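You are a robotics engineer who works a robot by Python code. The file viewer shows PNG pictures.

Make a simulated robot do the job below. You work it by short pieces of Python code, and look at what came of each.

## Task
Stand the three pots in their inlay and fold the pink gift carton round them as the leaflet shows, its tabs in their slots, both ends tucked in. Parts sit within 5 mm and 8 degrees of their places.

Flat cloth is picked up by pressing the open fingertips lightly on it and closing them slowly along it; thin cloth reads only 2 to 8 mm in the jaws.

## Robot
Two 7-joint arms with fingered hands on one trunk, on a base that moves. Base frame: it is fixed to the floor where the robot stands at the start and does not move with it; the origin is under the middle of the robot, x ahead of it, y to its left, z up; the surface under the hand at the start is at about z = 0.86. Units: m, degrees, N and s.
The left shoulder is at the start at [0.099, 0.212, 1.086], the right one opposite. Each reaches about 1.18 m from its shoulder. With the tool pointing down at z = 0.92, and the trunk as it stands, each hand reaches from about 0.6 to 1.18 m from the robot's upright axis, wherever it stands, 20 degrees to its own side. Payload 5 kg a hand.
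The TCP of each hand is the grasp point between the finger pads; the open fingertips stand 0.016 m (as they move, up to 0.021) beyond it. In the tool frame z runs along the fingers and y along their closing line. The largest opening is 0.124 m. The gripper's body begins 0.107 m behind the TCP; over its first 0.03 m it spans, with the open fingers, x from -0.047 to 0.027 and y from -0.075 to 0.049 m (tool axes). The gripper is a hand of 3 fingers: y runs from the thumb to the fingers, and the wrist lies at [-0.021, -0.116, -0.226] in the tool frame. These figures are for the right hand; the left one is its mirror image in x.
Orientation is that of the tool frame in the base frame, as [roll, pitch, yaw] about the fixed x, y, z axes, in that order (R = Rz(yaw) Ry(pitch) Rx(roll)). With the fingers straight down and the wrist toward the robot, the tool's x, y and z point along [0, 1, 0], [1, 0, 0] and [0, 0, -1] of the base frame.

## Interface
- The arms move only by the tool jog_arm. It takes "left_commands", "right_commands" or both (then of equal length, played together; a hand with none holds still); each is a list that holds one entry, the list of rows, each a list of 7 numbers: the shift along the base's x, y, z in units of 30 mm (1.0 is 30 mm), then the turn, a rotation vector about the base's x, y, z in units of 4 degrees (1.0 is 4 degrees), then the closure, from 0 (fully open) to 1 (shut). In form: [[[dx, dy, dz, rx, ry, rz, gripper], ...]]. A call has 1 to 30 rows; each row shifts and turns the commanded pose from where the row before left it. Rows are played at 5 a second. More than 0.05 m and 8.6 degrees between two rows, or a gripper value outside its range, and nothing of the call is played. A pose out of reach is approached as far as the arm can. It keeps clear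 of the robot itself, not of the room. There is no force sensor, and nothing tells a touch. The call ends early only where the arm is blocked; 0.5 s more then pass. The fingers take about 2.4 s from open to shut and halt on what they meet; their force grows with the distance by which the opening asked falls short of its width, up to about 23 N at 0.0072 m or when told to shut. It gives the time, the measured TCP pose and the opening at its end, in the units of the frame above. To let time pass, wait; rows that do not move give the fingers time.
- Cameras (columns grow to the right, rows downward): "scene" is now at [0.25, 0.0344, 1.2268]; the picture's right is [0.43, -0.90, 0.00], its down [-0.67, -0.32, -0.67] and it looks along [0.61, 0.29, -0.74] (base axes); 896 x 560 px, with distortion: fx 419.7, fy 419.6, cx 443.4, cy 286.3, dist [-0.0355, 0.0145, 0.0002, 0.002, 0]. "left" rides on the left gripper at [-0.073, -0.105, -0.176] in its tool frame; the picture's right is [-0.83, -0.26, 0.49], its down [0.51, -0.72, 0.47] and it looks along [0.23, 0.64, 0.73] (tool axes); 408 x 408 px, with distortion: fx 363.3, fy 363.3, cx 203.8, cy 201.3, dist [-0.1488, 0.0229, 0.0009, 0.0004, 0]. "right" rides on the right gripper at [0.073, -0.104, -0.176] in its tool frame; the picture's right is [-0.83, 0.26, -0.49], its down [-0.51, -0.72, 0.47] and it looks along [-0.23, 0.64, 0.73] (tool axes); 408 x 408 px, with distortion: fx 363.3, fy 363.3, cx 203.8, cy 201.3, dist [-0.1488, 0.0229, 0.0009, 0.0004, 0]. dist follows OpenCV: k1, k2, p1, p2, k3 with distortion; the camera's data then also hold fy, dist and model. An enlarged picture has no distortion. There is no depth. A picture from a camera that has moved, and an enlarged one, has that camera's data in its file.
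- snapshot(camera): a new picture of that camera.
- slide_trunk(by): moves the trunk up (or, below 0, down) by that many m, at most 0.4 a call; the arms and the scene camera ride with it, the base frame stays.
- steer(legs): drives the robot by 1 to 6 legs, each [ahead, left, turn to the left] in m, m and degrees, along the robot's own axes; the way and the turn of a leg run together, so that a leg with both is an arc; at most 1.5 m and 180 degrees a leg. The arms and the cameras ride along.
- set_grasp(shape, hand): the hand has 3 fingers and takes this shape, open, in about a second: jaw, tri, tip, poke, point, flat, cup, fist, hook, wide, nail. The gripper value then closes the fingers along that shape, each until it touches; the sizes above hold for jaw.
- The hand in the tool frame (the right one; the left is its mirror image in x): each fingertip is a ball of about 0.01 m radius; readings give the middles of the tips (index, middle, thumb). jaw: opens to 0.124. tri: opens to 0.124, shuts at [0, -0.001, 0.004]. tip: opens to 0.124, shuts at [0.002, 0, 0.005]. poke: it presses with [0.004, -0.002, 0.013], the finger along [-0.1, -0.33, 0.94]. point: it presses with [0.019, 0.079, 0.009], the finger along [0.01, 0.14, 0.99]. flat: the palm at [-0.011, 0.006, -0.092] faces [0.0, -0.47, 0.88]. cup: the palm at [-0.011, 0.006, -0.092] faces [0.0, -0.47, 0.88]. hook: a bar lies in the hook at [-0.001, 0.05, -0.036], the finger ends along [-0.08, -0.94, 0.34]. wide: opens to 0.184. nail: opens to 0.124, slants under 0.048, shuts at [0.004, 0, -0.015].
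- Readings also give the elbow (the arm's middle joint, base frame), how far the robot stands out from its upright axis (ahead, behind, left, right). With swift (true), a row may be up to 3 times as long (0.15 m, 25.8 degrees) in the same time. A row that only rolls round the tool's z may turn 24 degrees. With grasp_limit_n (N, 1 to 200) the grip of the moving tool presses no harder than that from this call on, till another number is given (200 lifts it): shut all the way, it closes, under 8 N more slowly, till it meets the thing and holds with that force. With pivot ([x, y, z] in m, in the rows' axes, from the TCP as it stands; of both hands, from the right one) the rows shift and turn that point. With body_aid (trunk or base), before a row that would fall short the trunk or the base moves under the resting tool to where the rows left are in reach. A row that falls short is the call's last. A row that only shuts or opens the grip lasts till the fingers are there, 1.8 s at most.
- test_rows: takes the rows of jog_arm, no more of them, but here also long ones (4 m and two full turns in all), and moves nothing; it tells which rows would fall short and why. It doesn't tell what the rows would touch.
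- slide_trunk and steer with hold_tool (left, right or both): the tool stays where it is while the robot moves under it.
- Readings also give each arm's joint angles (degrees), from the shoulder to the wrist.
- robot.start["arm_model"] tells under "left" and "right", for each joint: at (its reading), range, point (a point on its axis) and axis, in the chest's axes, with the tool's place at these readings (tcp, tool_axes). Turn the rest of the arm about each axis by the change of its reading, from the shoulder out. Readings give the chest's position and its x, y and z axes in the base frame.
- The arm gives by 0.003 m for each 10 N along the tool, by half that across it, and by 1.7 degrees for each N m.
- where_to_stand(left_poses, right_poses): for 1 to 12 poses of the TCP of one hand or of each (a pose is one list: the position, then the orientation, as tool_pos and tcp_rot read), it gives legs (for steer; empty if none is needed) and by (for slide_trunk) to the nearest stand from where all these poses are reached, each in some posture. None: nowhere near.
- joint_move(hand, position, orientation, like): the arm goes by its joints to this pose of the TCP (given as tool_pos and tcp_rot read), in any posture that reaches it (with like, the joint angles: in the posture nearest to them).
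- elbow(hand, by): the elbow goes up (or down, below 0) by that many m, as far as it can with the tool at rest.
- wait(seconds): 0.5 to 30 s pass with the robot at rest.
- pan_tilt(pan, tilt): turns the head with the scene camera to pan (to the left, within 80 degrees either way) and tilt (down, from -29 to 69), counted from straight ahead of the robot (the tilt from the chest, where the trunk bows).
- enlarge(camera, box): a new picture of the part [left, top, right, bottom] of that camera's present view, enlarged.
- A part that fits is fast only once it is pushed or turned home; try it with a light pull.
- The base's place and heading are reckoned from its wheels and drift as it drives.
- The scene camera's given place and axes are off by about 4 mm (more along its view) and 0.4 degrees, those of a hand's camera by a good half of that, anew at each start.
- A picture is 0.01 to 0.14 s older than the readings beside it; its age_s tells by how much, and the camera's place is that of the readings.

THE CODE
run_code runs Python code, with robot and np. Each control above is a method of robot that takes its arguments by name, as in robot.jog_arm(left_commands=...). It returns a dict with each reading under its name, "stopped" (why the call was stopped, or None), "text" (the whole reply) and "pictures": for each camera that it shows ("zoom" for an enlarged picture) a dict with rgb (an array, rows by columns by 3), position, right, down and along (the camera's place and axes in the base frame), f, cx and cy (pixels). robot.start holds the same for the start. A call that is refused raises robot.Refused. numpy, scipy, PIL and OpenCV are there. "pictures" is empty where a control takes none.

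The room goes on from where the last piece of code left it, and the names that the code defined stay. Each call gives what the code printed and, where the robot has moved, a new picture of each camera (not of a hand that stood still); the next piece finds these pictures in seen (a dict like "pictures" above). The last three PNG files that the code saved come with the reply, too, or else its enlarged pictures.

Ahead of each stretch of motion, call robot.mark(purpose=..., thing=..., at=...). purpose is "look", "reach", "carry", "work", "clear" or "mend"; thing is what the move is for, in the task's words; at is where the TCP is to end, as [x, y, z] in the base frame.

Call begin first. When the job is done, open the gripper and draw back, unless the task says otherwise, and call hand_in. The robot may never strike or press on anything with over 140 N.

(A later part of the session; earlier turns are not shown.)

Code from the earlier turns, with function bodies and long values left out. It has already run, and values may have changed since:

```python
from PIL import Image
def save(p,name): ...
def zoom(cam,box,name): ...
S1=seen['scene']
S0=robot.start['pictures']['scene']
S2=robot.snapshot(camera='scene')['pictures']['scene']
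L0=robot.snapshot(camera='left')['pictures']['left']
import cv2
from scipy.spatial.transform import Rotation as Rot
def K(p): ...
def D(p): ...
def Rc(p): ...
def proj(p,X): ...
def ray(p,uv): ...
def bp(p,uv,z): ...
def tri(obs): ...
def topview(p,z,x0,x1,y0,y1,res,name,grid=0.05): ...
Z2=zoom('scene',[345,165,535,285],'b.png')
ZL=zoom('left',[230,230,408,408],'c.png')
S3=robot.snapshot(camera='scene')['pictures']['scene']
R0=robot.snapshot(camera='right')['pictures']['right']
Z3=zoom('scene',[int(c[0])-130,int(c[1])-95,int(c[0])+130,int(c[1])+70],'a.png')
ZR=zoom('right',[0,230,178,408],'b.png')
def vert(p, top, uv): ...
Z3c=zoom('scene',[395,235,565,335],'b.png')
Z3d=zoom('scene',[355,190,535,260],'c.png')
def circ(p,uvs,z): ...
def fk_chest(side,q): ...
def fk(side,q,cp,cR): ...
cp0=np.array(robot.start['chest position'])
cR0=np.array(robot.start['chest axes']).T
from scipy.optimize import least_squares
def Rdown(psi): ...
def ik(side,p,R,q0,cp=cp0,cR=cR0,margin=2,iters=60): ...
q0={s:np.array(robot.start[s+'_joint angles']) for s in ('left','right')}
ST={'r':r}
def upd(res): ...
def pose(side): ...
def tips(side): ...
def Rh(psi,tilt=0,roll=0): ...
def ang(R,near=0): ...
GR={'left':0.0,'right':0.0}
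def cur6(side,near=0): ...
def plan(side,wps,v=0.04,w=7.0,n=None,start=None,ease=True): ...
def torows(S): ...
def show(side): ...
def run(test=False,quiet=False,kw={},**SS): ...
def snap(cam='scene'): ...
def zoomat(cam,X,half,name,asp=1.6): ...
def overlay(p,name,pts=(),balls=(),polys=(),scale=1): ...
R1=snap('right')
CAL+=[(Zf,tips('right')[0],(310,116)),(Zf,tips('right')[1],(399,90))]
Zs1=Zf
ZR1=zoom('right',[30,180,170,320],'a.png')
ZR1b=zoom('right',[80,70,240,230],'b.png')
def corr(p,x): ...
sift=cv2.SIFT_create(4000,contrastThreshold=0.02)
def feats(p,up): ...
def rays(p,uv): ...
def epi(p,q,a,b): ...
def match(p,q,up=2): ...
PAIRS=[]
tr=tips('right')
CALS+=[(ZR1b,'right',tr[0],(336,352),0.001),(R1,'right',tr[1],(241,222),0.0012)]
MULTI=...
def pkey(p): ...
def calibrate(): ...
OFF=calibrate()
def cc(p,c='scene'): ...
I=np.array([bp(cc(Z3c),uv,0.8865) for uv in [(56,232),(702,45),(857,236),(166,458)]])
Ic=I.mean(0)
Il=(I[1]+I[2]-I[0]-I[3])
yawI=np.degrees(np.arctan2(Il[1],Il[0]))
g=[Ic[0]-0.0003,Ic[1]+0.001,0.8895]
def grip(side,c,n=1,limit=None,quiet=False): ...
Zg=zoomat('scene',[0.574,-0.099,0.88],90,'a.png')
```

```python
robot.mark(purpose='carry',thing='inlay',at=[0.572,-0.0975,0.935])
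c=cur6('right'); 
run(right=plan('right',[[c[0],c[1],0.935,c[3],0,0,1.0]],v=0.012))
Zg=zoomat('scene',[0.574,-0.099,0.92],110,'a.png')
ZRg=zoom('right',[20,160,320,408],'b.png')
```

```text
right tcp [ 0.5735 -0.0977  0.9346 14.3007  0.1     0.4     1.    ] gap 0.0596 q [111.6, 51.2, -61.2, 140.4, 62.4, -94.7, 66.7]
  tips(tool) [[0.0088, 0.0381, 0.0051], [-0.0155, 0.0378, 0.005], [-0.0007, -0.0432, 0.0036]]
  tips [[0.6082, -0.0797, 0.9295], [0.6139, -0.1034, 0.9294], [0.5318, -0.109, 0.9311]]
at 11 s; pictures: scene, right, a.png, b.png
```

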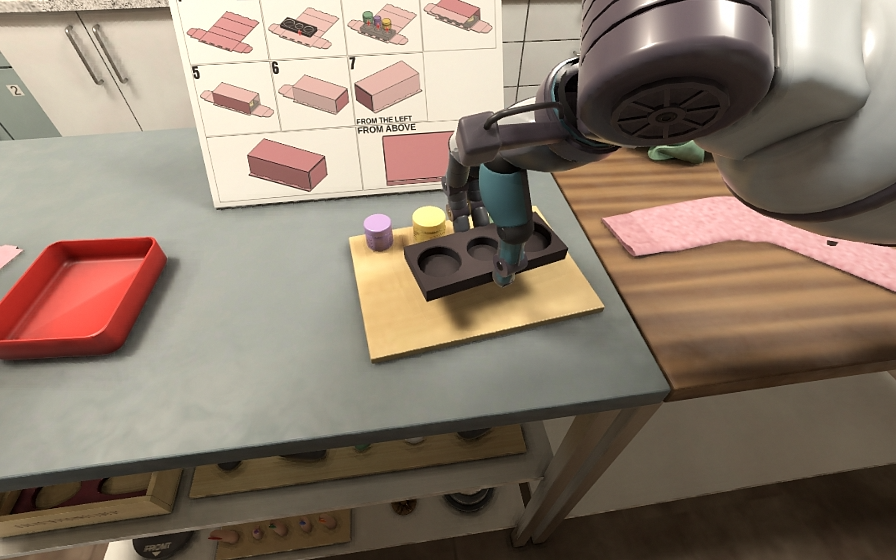

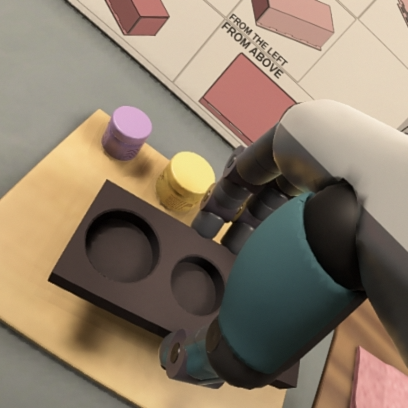

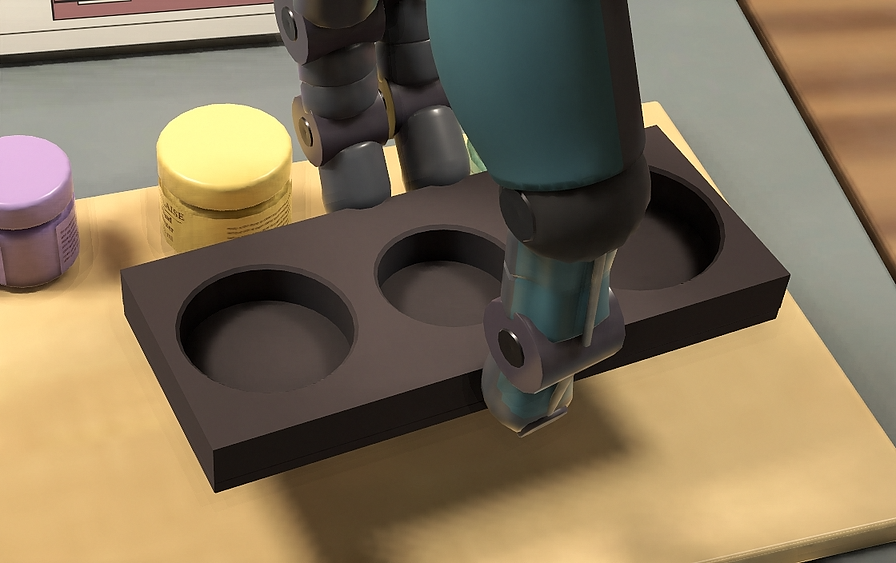

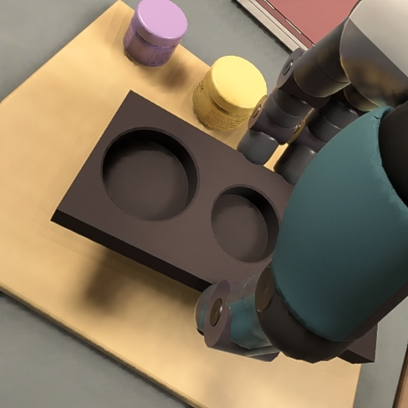

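```python
LI,WI,HI=0.158,0.066,0.0155
# inlay frame: x toward green hole, y left of that, z up, origin top centre
INL=dict(a=[-LI/2,WI/2,0],b=[LI/2,WI/2,0],c=[LI/2,-WI/2,0],d=[-LI/2,-WI/2,0],db=[-LI/2,-WI/2,-HI],cb=[LI/2,-WI/2,-HI],ab=[-LI/2,WI/2,-HI],bb=[LI/2,WI/2,-HI])
def fitpose(obs,model,x0,fix=None,verbose=True):
    x0=np.array(x0,float); free=[i for i in range(6) if not fix or i not in fix]
    def full(y): x=x0.copy(); x[free]=y; return x
    def f(y):
        x=full(y); R=Rot.from_euler('ZYX',x[3:6],degrees=True).as_matrix(); out=[]
        for p,k,uv in obs:
            X=x[:3]+R@np.array(model[k]); d=ray(p,uv); v_=X-p['position']; out.append((v_-d*(v_@d))*1000)
        return np.concatenate(out)
    s=least_squares(f,x0[free],x_scale=np.array([.001]*3+[1]*3)[free]); x=full(s.x)
    if verbose: print('fit',x,'res mm',np.linalg.norm(s.fun.reshape(-1,3),axis=1).round(1))
    return x
a_=cc(Zg); b_=cc(ZRg,'right')
xi=fitpose([(a_,'a',(121,270)),(a_,'b',(657,125)),(a_,'c',(790,274)),(a_,'d',(213,449)),(a_,'db',(217,492)),(b_,'a',(131,90)),(b_,'d',(57,208)),(b_,'db',(51,219))],INL,[0.572,-0.1,0.93,-75,0,0])
xi=fitpose([(a_,'a',(121,270)),(a_,'b',(657,125)),(a_,'c',(790,274)),(a_,'d',(213,449)),(a_,'db',(217,492))],INL,[0.572,-0.1,0.93,-75,0,0])
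p,R=pose('right'); print('in hand',R.T@(xi[:3]-p))
for bx,by,bh in [(-0.08,0.35,0),(-0.05,0.35,0),(-0.05,0.4,0),(-0.08,0.45,0),(-0.05,0.35,10),(-0.08,0.3,10)]:
    Rb=Rot.from_euler('z',bh,degrees=True).as_matrix(); cp=np.array([bx,by,0])+Rb@cp0; cR=Rb@cR0
    q=np.array(ST['r']['right_joint angles'])
    for t in np.linspace(0,1,12):
        q,e=ik('right',(1-t)*(np.array([bx,by,0])+Rb@p)+t*np.array([0.543,0.615,0.885]),Rdown(14+bh+t*(148-bh)),q,cp,cR)
    print((bx,by,bh),'inlay',q.round(0),round(e,4),fk('right',q,cp,cR)[2][3].round(2))
    for P,h in [([0.557,0.663,0.89],-18),([0.66,-0.149,0.89],-18)]:
        q2,e=ik('right',np.array(P),Rdown(h),q0['right'],cp,cR); print('     ',q2.round(0),round(e,4),fk('right',q2,cp,cR)[2][3].round(2))
```

```text
fit [  0.5716  -0.0997   0.9286 -75.3634  -0.0262   0.6372] res mm [0.5 0.2 0.1 0.3 0.3 0.6 0.4 0. ]
fit [  0.5707  -0.0994   0.9294 -75.2493   0.0937   0.1964] res mm [0.1 0.1 0.1 0.2 0.4]
in hand [-0.001  -0.0031  0.0052]
(-0.08, 0.35, 0) inlay [ 117.   -3.  -74.   71.  114. -100.  -83.] 0.0 [0.49 0.2  1.02]
      [ 126.   -8.  -86.   93.   56. -110.  111.] 0.0 [0.49 0.24 1.08]
      [ 83.  73. -35. 109.  56. -80.  46.] 0.0 [ 0.16 -0.31  1.  ]
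(-0.05, 0.35, 0) inlay [117.  -2. -74.  77. 114. -98. -79.] 0.0 [0.52 0.19 1.02]
      [ 128.   -8.  -88.   96.   59. -110.  116.] 0.0 [0.52 0.24 1.1 ]
      [ 80.  78. -34. 114.  58. -78.  49.] 0.0 [ 0.16 -0.32  1.02]
(-0.05, 0.4, 0) inlay [116.   4. -74.  83. 115. -99. -78.] 0.0 [0.52 0.19 1.01]
      [ 128.   -2.  -88.  103.   60. -110.  118.] 0.0 [0.53 0.24 1.11]
      [ 77.  81. -32. 110.  61. -73.  44.] 0.0 [ 0.13 -0.28  1.04]
(-0.08, 0.45, 0) inlay [ 116.    9.  -73.   83.  116. -101.  -82.] 0.0 [0.49 0.2  1.01]
      [ 125.    4.  -86.  106.   57. -111.  113.] 0.0 [0.5  0.24 1.08]
      [ 79.  78. -32. 101.  62. -72.  36.] 0.0 [ 0.12 -0.23  1.02]
(-0.05, 0.35, 10) inlay [115.  11. -72.  85. 114. -97. -74.] 0.0 [0.56 0.18 1.  ]
      [ 130.    3.  -90.  103.   63. -111.  122.] 0.0 [0.55 0.25 1.12]
      [ 70. 103. -38. 117.  67. -58.  57.] 0.0 [ 0.14 -0.31  1.17]
(-0.08, 0.3, 10) inlay [117.   4. -72.  74. 113. -98. -79.] 0.0 [0.52 0.19 1.02]
      [ 128.   -2.  -88.   92.   59. -110.  116.] 0.0 [0.52 0.24 1.1 ]
      [ 72.  92. -33. 116.  62. -70.  58.] 0.0 [ 0.16 -0.36  1.1 ]
at 11 s; pictures: none, as the robot has not moved
```

```python
p,R=pose('right'); INH=(R.T@(np.array([0.5711,-0.0995,0.929])-p), R.T@Rot.from_euler('ZYX',[-75.3,0,0.3],degrees=True).as_matrix())
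robot.mark(purpose='carry',thing='inlay',at=[0.494,0.302,0.935])
res=upd(robot.steer(legs=[[-0.08,0.40,0]]))
res=upd(robot.pan_tilt(pan=22,tilt=44))
print(res['text'])
```

```text
t: 16.8
left_tool_pos: [0.5631, 0.9783, 1.1283]
left_tcp_rot: [-179.9, 0.0, 90.1]
left_finger_gap: 0.1238
left_shape: jaw
left_fingertips: [[-0.0088, 0.0711, 0.0032], [0.0165, 0.0713, 0.0047], [-0.0004, -0.0718, 0.0023]]
left_joint angles: [88.8, 72.4, -5.7, 101.4, 75.0, -103.3, 12.9]
left_elbow: [0.1577, 1.0651, 1.024]
right_tool_pos: [0.496, 0.297, 0.9348]
right_tcp_rot: [-179.9, -0.4, 104.4]
right_finger_gap: 0.0593
right_shape: jaw
right_fingertips: [[0.0077, 0.0387, 0.0048], [-0.0155, 0.0378, 0.005], [0.0009, -0.0441, 0.0042]]
right_joint angles: [111.6, 51.2, -61.2, 140.4, 62.3, -94.7, 66.7]
right_elbow: [0.34, -0.1693, 1.0201]
trunk travel left (down, up): [-0.273, 0.29]
robot x, y, heading: [-0.0784, 0.3936, 0.1]
stands out: [0.737, 0.297, 0.749, 0.653]
chest position: [0.0061, 0.3958, 1.0967]
chest axes: [[0.8065, 0.0012, -0.5912], [-0.0014, 1.0, 0.0], [0.5912, 0.0008, 0.8065]]
head pan, tilt: [21.9, 44.0]
at 17 s; pictures: scene, right, left
```

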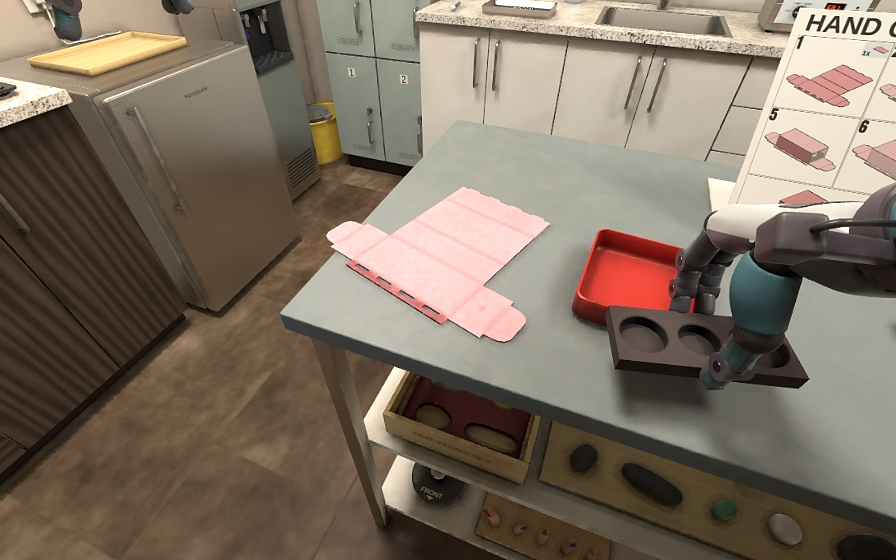

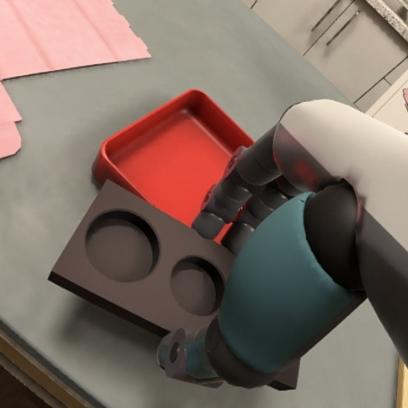

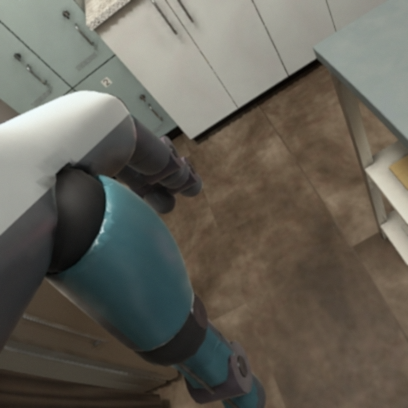

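```python
S4=snap()
Z4a=zoom('scene',[320,205,480,305],'a.png')
Z4b=zoom('scene',[390,255,540,349],'b.png')
Z4c=zoom('scene',[410,175,560,269],'c.png')
ZR4=robot.enlarge(camera='right',box=[0,0,180,180])['pictures']['zoom']
```

```text
at 17 s; pictures: a.png, b.png, c.png
```

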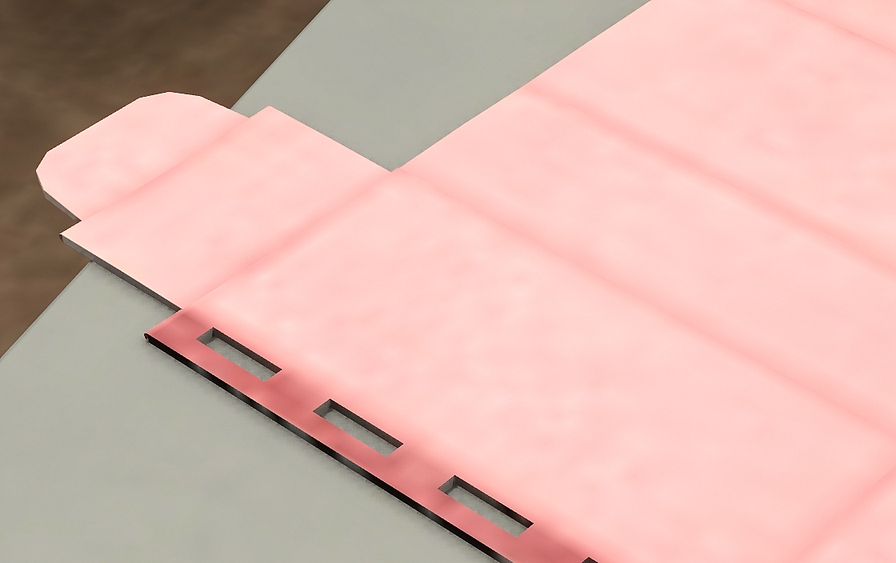

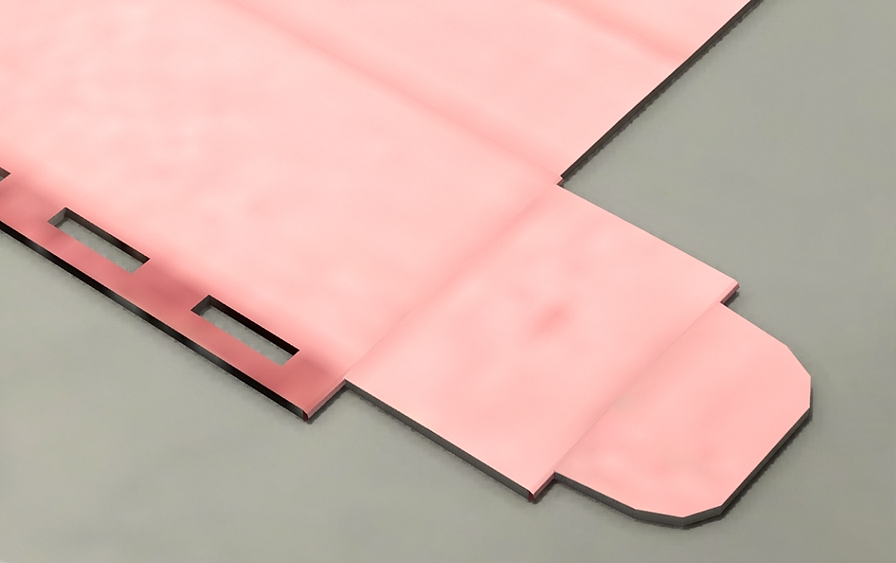

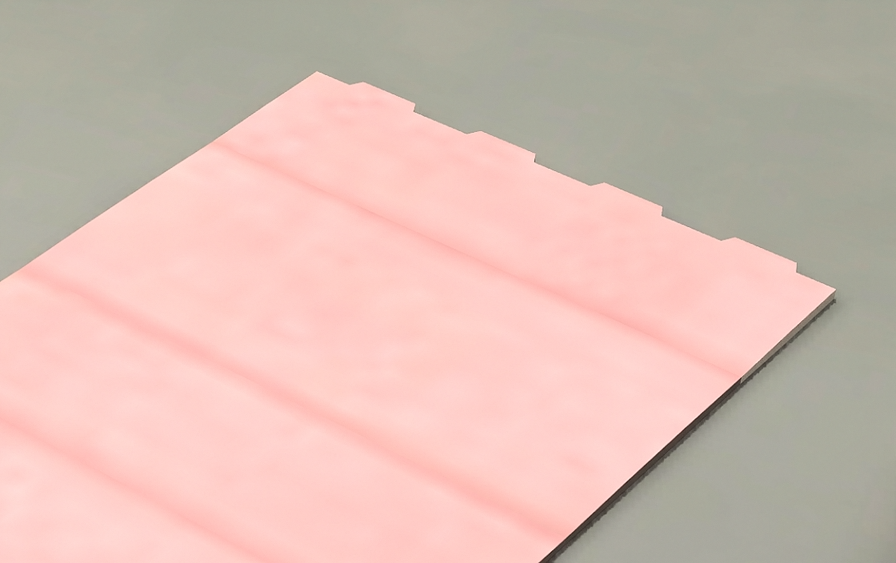

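```python
Image.fromarray(cv2.resize(ZR4['rgb'],None,fx=2,fy=2,interpolation=cv2.INTER_CUBIC)).save('a.png')
```

```text
at 17 s; pictures: a.png
```

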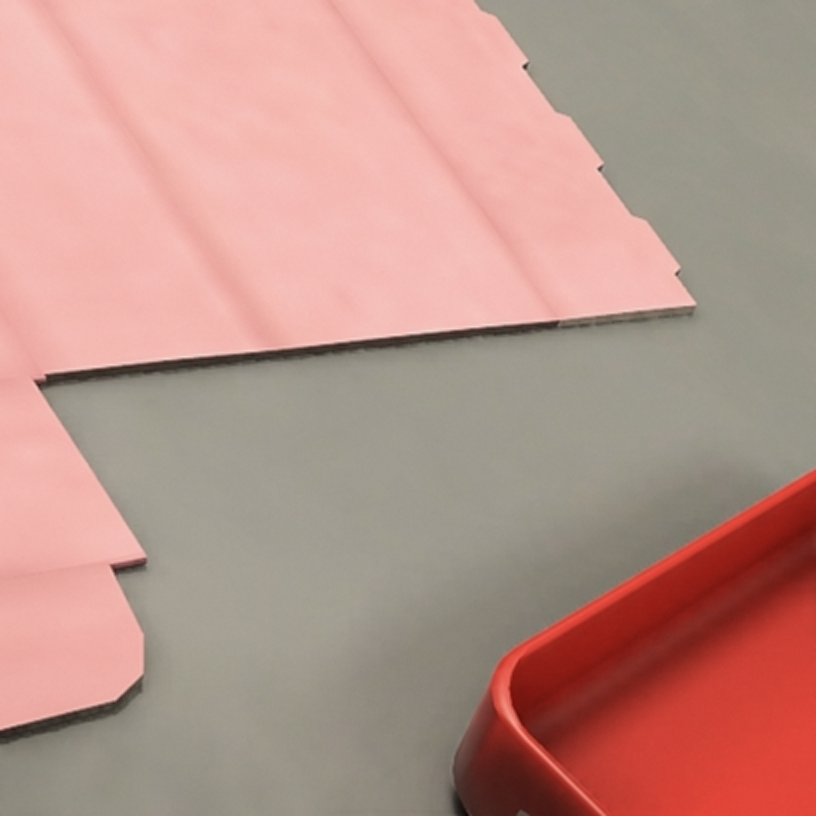

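```python
h=lambda uv:((uv[0]+0.5)/2-0.5,(uv[1]+0.5)/2-0.5)
new=[[(Z4c,'scene',(835,289)),(ZR4,'right',h((695,305)))],[(Z4c,'scene',(740,376)),(ZR4,'right',h((558,320)))],[(Z4b,'scene',(561,177)),(ZR4,'right',h((46,374)))],[(Z4b,'scene',(737,282)),(ZR4,'right',h((146,557)))],[(Z4b,'scene',(811,376)),(ZR4,'right',h((143,672)))]]
for m in new[:4]: print(tri([(cc(p,c),uv) for p,c,uv in m]))
MULTI+=new[:4]
zt=0.8625
pts=dict(lipL=(Z4a,(144,333)),lipR=(Z4b,(305,411)),fLr=(Z4a,(183,309)),fLf=(Z4a,(60,234)),fLb=(Z4a,(270,106)),fLbr=(Z4a,(392,171)),
 tLc=(Z4a,(47,153)),tLd=(Z4a,(139,98)),
 s1a=(Z4a,(196,339)),s1b=(Z4a,(213,327)),s1c=(Z4a,(282,370)),s1d=(Z4a,(266,381)),
 s4a=(Z4b,(191,310)),s4b=(Z4b,(210,294)),s4c=(Z4b,(299,351)),s4d=(Z4b,(282,367)),
 fRr=(Z4b,(344,378)),fRf=(Z4b,(530,490)),fRb=(Z4b,(737,282)),fRbr=(Z4b,(557,183)),tRa=(Z4b,(554,472)),tRf=(Z4b,(720,302)),tRc=(Z4b,(720,506)),tRd=(Z4b,(811,405)),
 h1R=(Z4b,(561,177)),h3R=(Z4c,(740,376)),h2R=(Z4c,(560,543)),h2L=(Z4c,(22,267)),endR=(Z4c,(835,289)),endL=(Z4c,(317,71)),t4c=(Z4c,(797,263)),t4b=(Z4c,(734,237)))
W={k:bp(cc(p),uv,zt) for k,(p,uv) in pts.items()}
u=(W['endL']+W['endR']-W['lipL']-W['lipR'])[:2]; u/=np.linalg.norm(u); v=np.array([-u[1],u[0]])
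o=(W['lipL']+W['lipR'])[:2]/2
print('o',o,'yaw',np.degrees(np.arctan2(u[1],u[0])), np.degrees(np.arctan2(*((W['lipL']-W['lipR'])[[1,0]])))-90)
for k,w in W.items(): print(k,w[:2],(np.array([(w[:2]-o)@u,(w[:2]-o)@v])*1000).round(1))
```

```text
(array([0.7262, 0.4731, 0.8595]), [0.0008006237848689512, 0.0008006237848690638])
(array([0.6811, 0.4871, 0.8595]), [0.0007208909373426364, 0.0007208909373428847])
(array([0.5587, 0.5239, 0.8604]), [0.0010780199374264626, 0.0010780199374264578])
(array([0.5424, 0.4804, 0.86  ]), [0.0005909313042155283, 0.000590931304215255])
o [0.498  0.6275] yaw -17.158264124607392 -17.037004823523745
lipL [0.5223 0.707 ] [-0.2 83.1]
lipR [0.4736 0.5481] [  0.2 -83.1]
fLr [0.5336 0.703 ] [11.8 82.6]
fLf [0.5471 0.7469] [ 11.7 128.5]
fLb [0.6155 0.7254] [ 83.4 128.2]
fLbr [0.6022 0.6817] [83.6 82.5]
tLc [0.5747 0.769 ] [ 31.6 157.8]
tLd [0.6052 0.7599] [ 63.5 158.1]
s1a [0.5251 0.6943] [ 6.3 71.8]
s1b [0.5305 0.6928] [11.9 72. ]
s1c [0.5232 0.6698] [11.7 47.8]
s1d [0.5184 0.6713] [ 6.6 47.9]
s4a [0.4897 0.5796] [  6.3 -48.2]
s4b [0.4953 0.5779] [ 12.1 -48.2]
s4c [0.4877 0.5552] [ 11.5 -72.2]
s4d [0.4825 0.5566] [  6.1 -72.3]
fRr [0.4844 0.5442] [ 11.7 -83.6]
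fRf [0.4715 0.5013] [  12.  -128.4]
fRb [0.5393 0.4797] [  83.1 -129.1]
fRbr [0.5531 0.5229] [ 83.5 -83.7]
tRa [0.4774 0.4985] [  18.4 -129.3]
tRf [0.5325 0.4814] [  76.1 -129.5]
tRc [0.4814 0.4671] [  31.5 -158.1]
tRd [0.5124 0.4575] [  64.  -158.2]
h1R [0.5552 0.5227] [ 85.6 -83.3]
h3R [0.6758 0.4864] [211.6 -82.4]
h2R [0.6    0.5094] [132.3 -82.8]
h2L [0.651  0.6663] [134.8  82.2]
endR [0.7204 0.4726] [258.3 -82.4]
endL [0.7695 0.63  ] [258.8  82.4]
t4c [0.7281 0.4839] [262.2 -69.3]
t4b [0.7334 0.5016] [262.1 -50.9]
at 17 s; pictures: none, as the robot has not moved
```

```python
yawC=-17.1; U=np.array([np.cos(np.radians(yawC)),np.sin(np.radians(yawC)),0]); V=np.array([-U[1],U[0],0]); O=np.r_[o,0]
tgt=O+0.048*U
p,R=pose('right'); yi=Rot.from_matrix(R@INH[1]).as_euler('ZYX',degrees=True)[0]; psi=cur6('right')[3]+(yawC+90-yi)
pt=tgt-Rdown(psi)@INH[0]; print(psi,pt)
S=plan('right',[[0.53,0.42,0.965,70,0,0,1],[pt[0],0.575,0.945,140,0,0,1],[pt[0],pt[1],0.915,psi,0,0,1],[pt[0],pt[1],0.894,psi,0,0,1,0.35]])
run(test=True,right=S)
```

```text
162.50069812673863 [0.5408 0.6131 0.0056]
27 rows: every row is in reach
right fingertips at the last pose, as now bent (base frame): [[0.502, 0.618, 0.889], [0.509, 0.64, 0.889], [0.583, 0.6, 0.89]]
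at 17 s; pictures: scene
```

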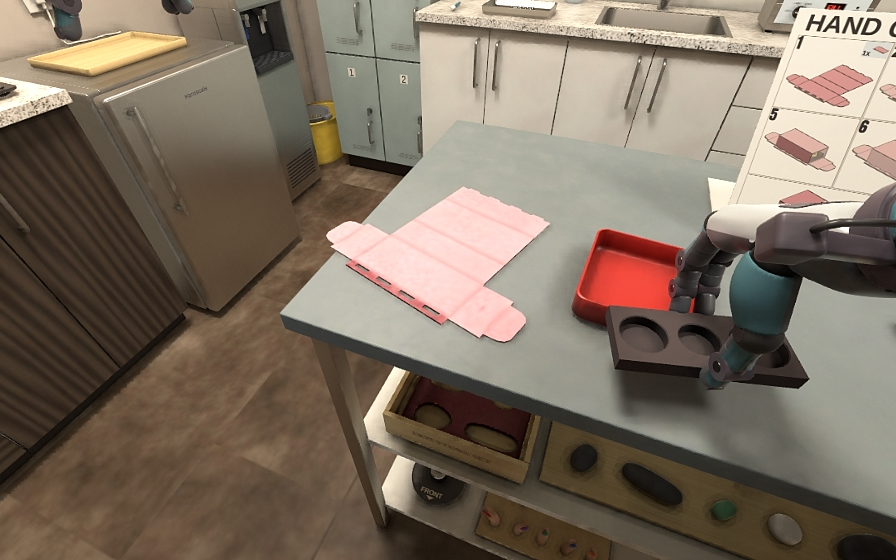

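```python
robot.mark(purpose='carry',thing='inlay',at=[pt[0],pt[1],0.883])
run(right=S)
Z5=zoomat('scene',[tgt[0],tgt[1],0.875],90,'a.png')
ZR5=zoom('right',[10,150,320,408],'b.png')
def cpt(uu,vv,z): return O+uu/1000*U+vv/1000*V+np.array([0,0,z])
```

```text
right tcp [  0.5403   0.6136   0.8948 162.4      0.       0.       1.    ] gap 0.0593 q [119.4, 3.0, -76.3, 78.1, 117.9, -98.5, -82.3]
  tips(tool) [[0.0082, 0.0369, 0.0049], [-0.0155, 0.0378, 0.005], [0.0001, -0.0441, 0.0037]]
  tips [[0.5026, 0.6169, 0.8899], [0.509, 0.6398, 0.8898], [0.5823, 0.6002, 0.8911]]
at 23 s; pictures: scene, right, a.png, b.png
```

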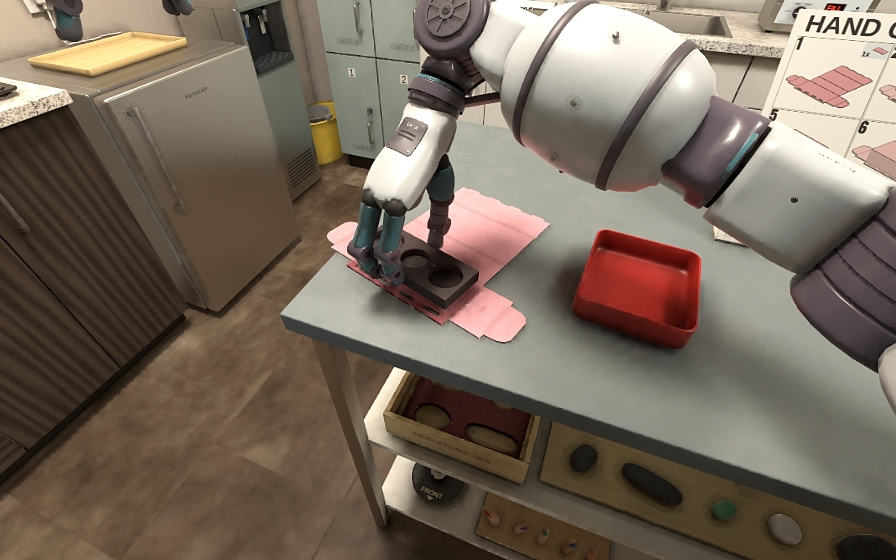

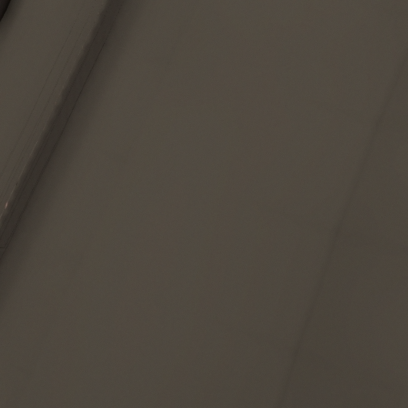

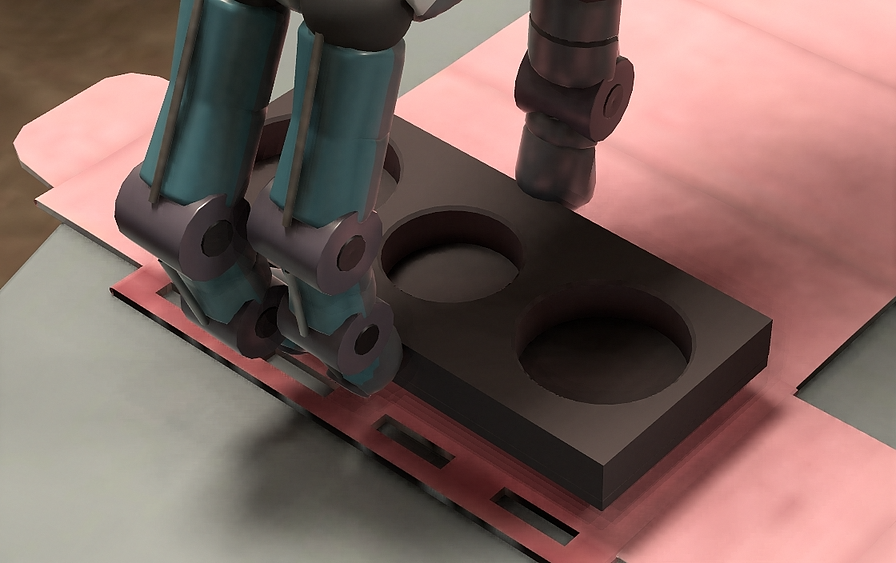

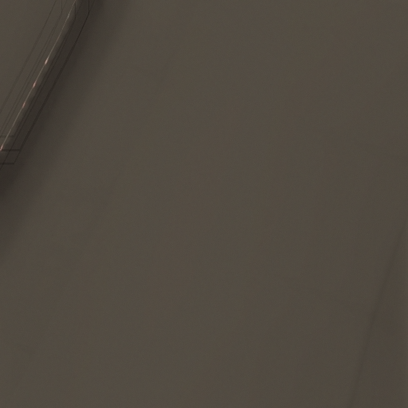

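```python
p,R=pose('right'); ci=p+R@INH[0]; Ri=R@INH[1]
top=np.array([ci+Ri@np.array(INL[k]) for k in 'abcd'])
z5=cc(Z5)
overlay(z5,'a.png',polys=[top,[cpt(0,83,zt),cpt(86,83,zt),cpt(86,-83,zt),cpt(0,-83,zt)]],balls=tips('right'))
def inC(X): X=np.array(X); return np.array([(X-O)@U*1000,(X-O)@V*1000,X[2]*1000]).round(1)
for uv in [(604,465),(772,321)]: print(inC(bp(z5,uv,ci[2])))
print('hole y',circ(z5,[(514,340),(600,282),(697,345),(610,404)],ci[2])); print(inC(np.r_[circ(z5,[(514,340),(600,282),(697,345),(610,404)],ci[2])[0],0]))
print('pred',[inC(x) for x in top])
print('carton',inC(bp(z5,(110,290),zt)),inC(bp(z5,(797,388),zt)),inC(bp(z5,(506,487),zt)))
```

```text
[ 12.8 -78.6 889.2]
[ 77.5 -79.4 889.2]
hole y (array([0.5263, 0.5641]), np.float64(0.04440175060104838), np.float64(0.0001364952235199876))
[ 45.7 -52.3   0. ]
pred [array([ 14.2, -78.6, 888.9]), array([ 14.5,  79.3, 890. ]), array([ 80.5,  79.2, 889.5]), array([ 80.2, -78.8, 888.4])]
carton [ -0.6  82.1 862.5] [ 85.9 -83.3 862.5] [ 12.  -48.6 862.5]
at 23 s; pictures: a.png
```

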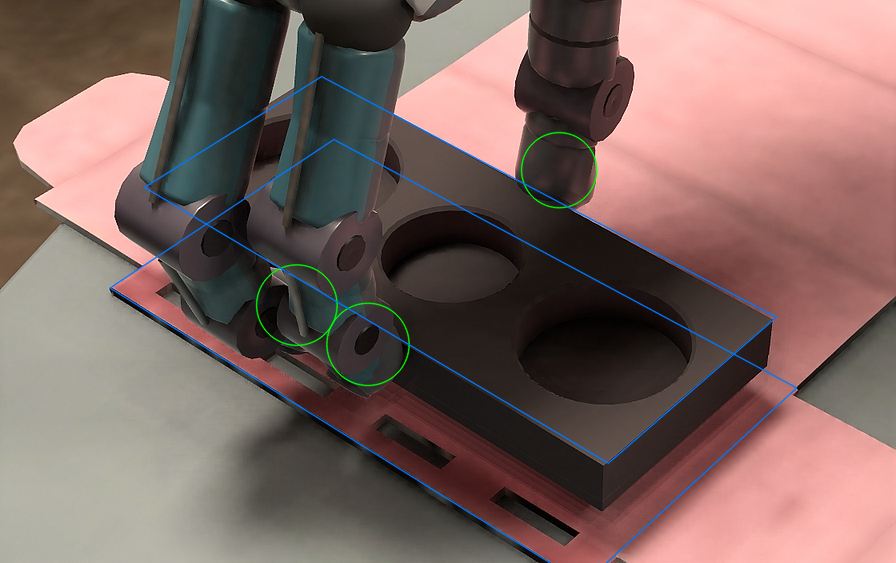

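```python
c=cur6('right',162); t=c[:3]+0.002*U; t[2]=0.883
run(right=plan('right',[list(t)+[162.4,0,0,1]],v=0.005))
Z5=zoomat('scene',cpt(48,-50,0.87),60,'a.png')
```

```text
right tcp [  0.5423   0.6129   0.8826 162.4      0.       0.       1.    ] gap 0.0593 q [118.6, 3.1, -76.6, 77.9, 117.0, -98.3, -82.9]
  tips(tool) [[0.0082, 0.0369, 0.0049], [-0.0155, 0.0378, 0.005], [0.0001, -0.0441, 0.0037]]
  tips [[0.5046, 0.6162, 0.8777], [0.511, 0.6391, 0.8776], [0.5843, 0.5995, 0.8789]]
at 24 s; pictures: scene, right, a.png
```

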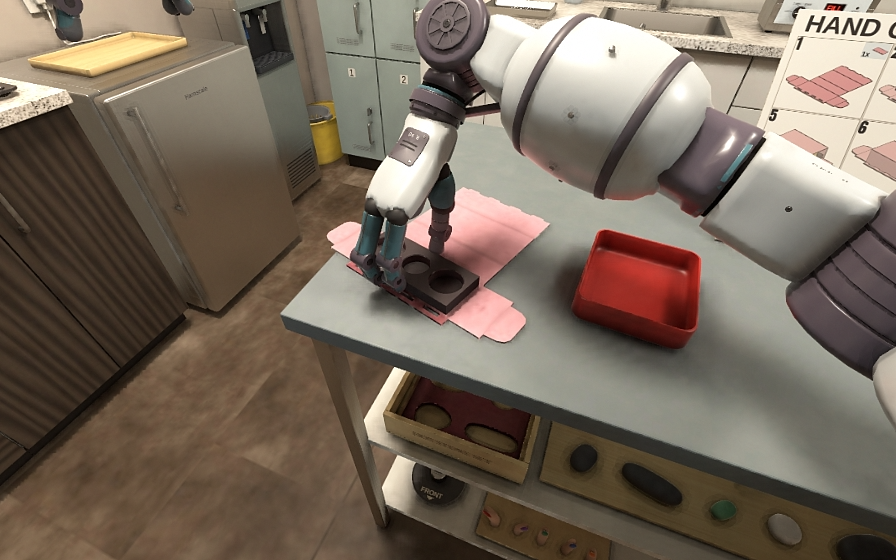

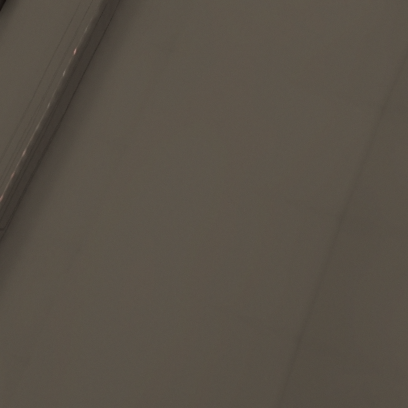

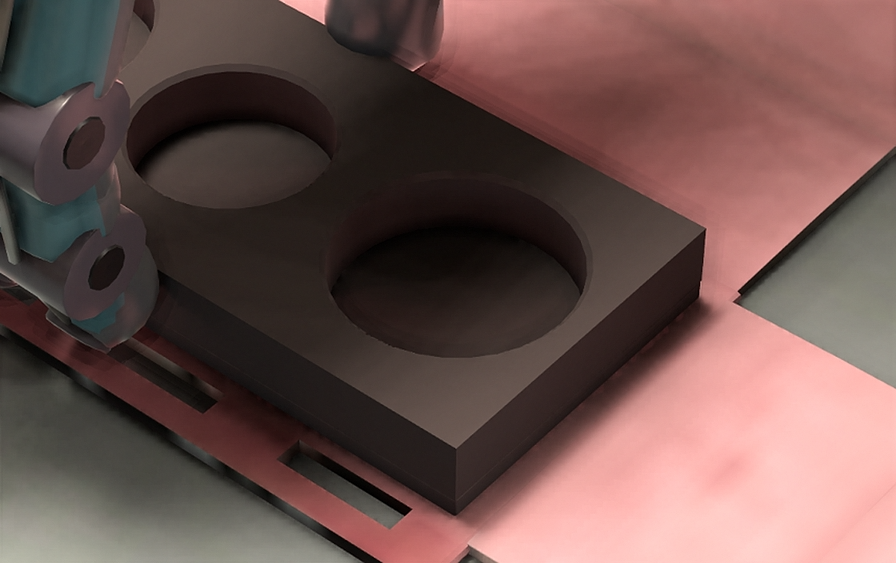

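```python
z5=cc(Z5)
for n,uv in dict(fb=(455,515),bb=(699,297),h1=(738,292),fRbr=(733,301),fRr=(468,546),s4c=(411,510),s4b=(299,440)).items(): print(n,inC(bp(z5,uv,zt)))
for n,uv in dict(ft=(457,447),bt=(705,228),edge1=(413,72),edge2=(160,272)).items(): print(n,inC(bp(z5,uv,zt+0.0155)))
```

```text
fb [ 14.9 -78.  862.5]
bb [ 80.3 -78.6 862.5]
h1 [ 85.5 -83.  862.5]
fRbr [ 83.1 -83.7 862.5]
fRr [ 11.1 -83.8 862.5]
s4c [ 11.3 -71.9 862.5]
s4b [ 11.6 -48.1 862.5]
ft [ 15.2 -78.1 878. ]
bt [ 80.7 -78.4 878. ]
edge1 [ 81.1 -14.7 878. ]
edge2 [ 14.9 -15.3 878. ]
at 24 s; pictures: none, as the robot has not moved
```

```python
c=cur6('right',162)
run(right=plan('right',[[c[0],c[1],0.8815,162.4,0,0,1]],n=1),quiet=True)
robot.mark(purpose='clear',thing='inlay',at=[c[0],c[1],0.93])
grip('right',0.36,quiet=True)
POT={}
for n,uvs in dict(p=[(43,275),(112,231),(183,268),(115,318)],y=[(287,245),(368,192),(451,240),(370,290)],g=[(667,200),(755,152),(854,208),(765,261)]).items():
    cxy,d,e=circ(cc(Z3d),uvs,0.9055); POT[n]=np.r_[cxy+[0.002,-0.002],0.906]; print(n,cxy,d)
g=POT['g']
robot.mark(purpose='reach',thing='green pot',at=[g[0],g[1]+0.003,0.9045])
S=plan('right',[[c[0],c[1],0.925,162.4,0,0,0.36,0.5],[0.56,0.50,0.98,125,0,0,0.36],[0.62,0.15,0.99,45,0,0,0.38],[g[0]-0.003,g[1]+0.02,0.965,0,0,0,0.42],[g[0],g[1]+0.003,0.935,-5,0,0,0.42,0.6]])
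run(test=True,right=S)
run(right=S)
res=upd(robot.pan_tilt(pan=-35,tilt=36))
```

```text
p [0.6566 0.0133] 0.03332054392019003
y [ 0.6613 -0.0493] 0.039237513445414055
g [ 0.6621 -0.1479] 0.0453596141896032
33 rows: every row is in reach
right fingertips at the last pose, as now bent (base frame): [[0.715, -0.144, 0.93], [0.712, -0.167, 0.93], [0.614, -0.143, 0.931]]
right tcp [ 0.6638 -0.1471  0.9365 -4.7     0.1     0.      0.42  ] gap 0.0724 q [121.8, 81.3, -75.9, 102.7, 74.9, -66.7, 28.3]
  tips(tool) [[0.008, 0.045, 0.0051], [-0.0159, 0.0458, 0.0052], [0.0002, -0.047, 0.0037]]
  tips [[0.7093, -0.1428, 0.9313], [0.7081, -0.1667, 0.9312], [0.617, -0.143, 0.9329]]
at 35 s; pictures: scene, right
```

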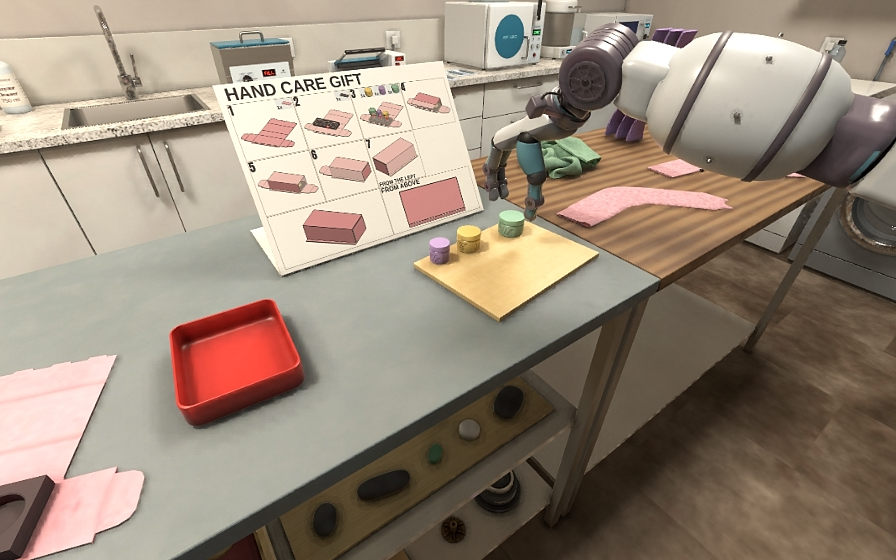

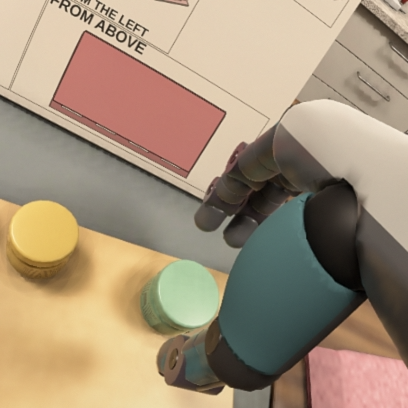

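```python
Z6=zoom('scene',[420,180,570,274],'a.png'); 
ZR6=robot.enlarge(camera='right',box=[0,150,250,400])['pictures']['zoom']
Image.fromarray(cv2.resize(ZR6['rgb'],None,fx=2,fy=2,interpolation=cv2.INTER_CUBIC)).save('b.png')
zoom('scene',[375,75,465,131],'c.png');
```

```text
at 35 s; pictures: a.png, b.png, c.png
```

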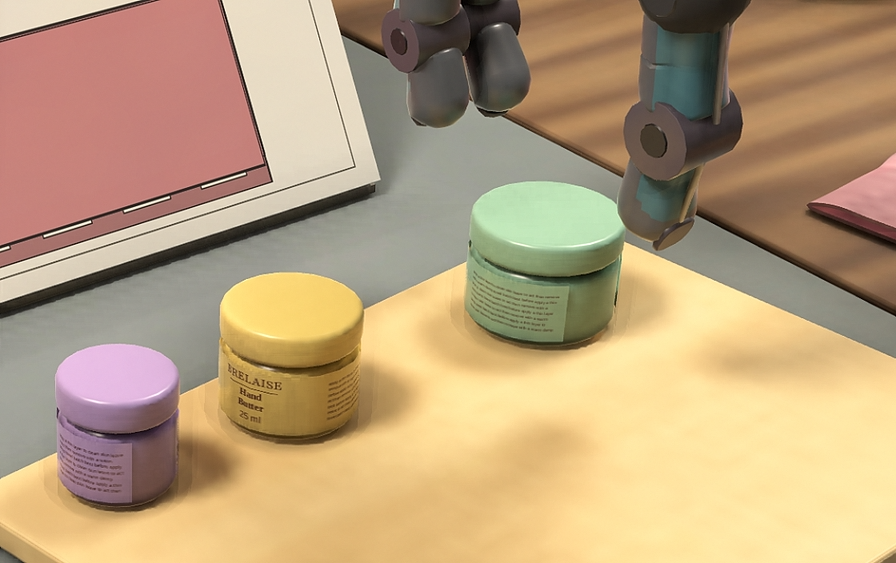

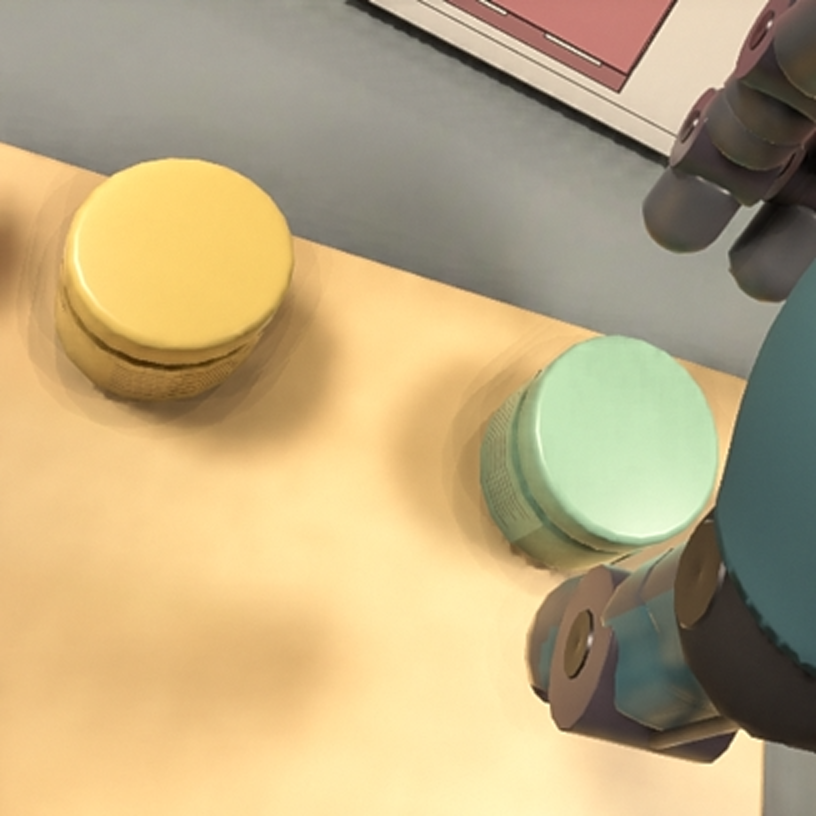

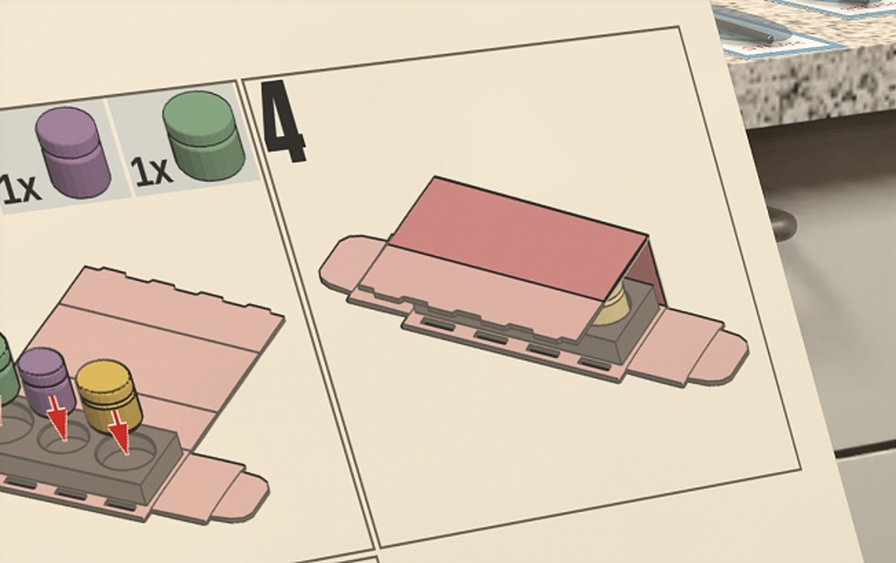

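```python
z6=cc(Z6); zr6=cc(ZR6,'right')
G,e=tri([(z6,(548,214)),(zr6,h((622,439)))]); print('g',G,e)
Y,e=tri([(z6,(291,305)),(zr6,h((182,252)))]); print('y',Y,e)
print('index',tri([(z6,(437,97)),(zr6,h((686,211)))]),tips('right')[0])
print('leaf',tri([(z6,(272,181)),(zr6,h((620,92)))]))
print('p',bp(z6,(117,372),Y[2]), bp(z6,(291,305),Y[2]))
```

```text
g [ 0.6641 -0.1489  0.9062] [0.0006848024139914488, 0.0006848024139914256]
y [ 0.6644 -0.0514  0.9048] [0.0005228854792670994, 0.0005228854792671384]
index (array([ 0.7106, -0.1423,  0.9285]), [0.0004451710150441609, 0.0004451710150440464]) [ 0.7093 -0.1428  0.931 ]
leaf (array([ 0.7822, -0.1352,  0.8741]), [0.0002665284948056004, 0.00026652849480579565])
p [0.6616 0.0108 0.9048] [ 0.665  -0.0513  0.9048]
at 35 s; pictures: none, as the robot has not moved
```

```python
POT={'g':np.array([0.6640,-0.1490,0.906]),'y':np.array([0.6640,-0.0508,0.9055]),'p':np.array([0.6598,0.0118,0.9055])}
def potgrasp(n,psi=-5):
    return POT[n]-Rdown(psi)@np.array([-0.0035,-0.0015,0.0015])
g=potgrasp('g')
run(right=plan('right',[list(g)+[-5,0,0,0.46]],v=0.012))
grip('right',1.0,limit=12)
robot.mark(purpose='carry',thing='green pot',at=[0.558,0.664,0.90])
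c=cur6('right')
run(right=plan('right',[[c[0],c[1],0.935,-5,0,0,1]],v=0.015))
Z7=zoomat('scene',c[:3]+[0,0,0.02],50,'a.png')
ZR7=robot.enlarge(camera='right',box=[110,170,290,350])['pictures']['zoom']
Image.fromarray(cv2.resize(ZR7['rgb'],None,fx=2,fy=2,interpolation=cv2.INTER_CUBIC)).save('b.png')
```

```text
right tcp [ 0.6652 -0.1448  0.9062 -5.2997  0.2     0.1     0.46  ] gap 0.0675 q [119.2, 81.5, -76.6, 103.2, 73.0, -63.9, 30.0]
  tips(tool) [[0.0084, 0.0431, 0.0052], [-0.015, 0.0441, 0.0045], [0.0003, -0.0454, 0.0038]]
  tips [[0.7089, -0.1404, 0.9009], [0.7077, -0.1638, 0.9015], [0.62, -0.1403, 0.9026]]
right tcp [ 0.6652 -0.145   0.9062 -5.2997  0.2     0.1     1.    ] gap 0.0384 q [119.2, 81.6, -76.6, 103.2, 73.0, -63.9, 30.0]
  tips(tool) [[0.0083, 0.0251, 0.0052], [-0.0154, 0.0281, 0.0048], [0.0004, -0.0327, 0.0029]]
  tips [[0.6909, -0.139, 0.9009], [0.6917, -0.1629, 0.9013], [0.6327, -0.1416, 0.9034]]
right tcp [ 0.6661 -0.1445  0.9345 -5.2995 -0.3    -0.1     1.    ] gap 0.0363 q [120.5, 81.2, -74.6, 103.0, 73.7, -66.6, 29.3]
  tips(tool) [[0.009, 0.0237, 0.0042], [-0.0156, 0.0279, 0.0051], [0.0007, -0.032, 0.0034]]
  tips [[0.6906, -0.1377, 0.9304], [0.6925, -0.1626, 0.9296], [0.6343, -0.1409, 0.9309]]
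at 39 s; pictures: scene, right, a.png, b.png
```

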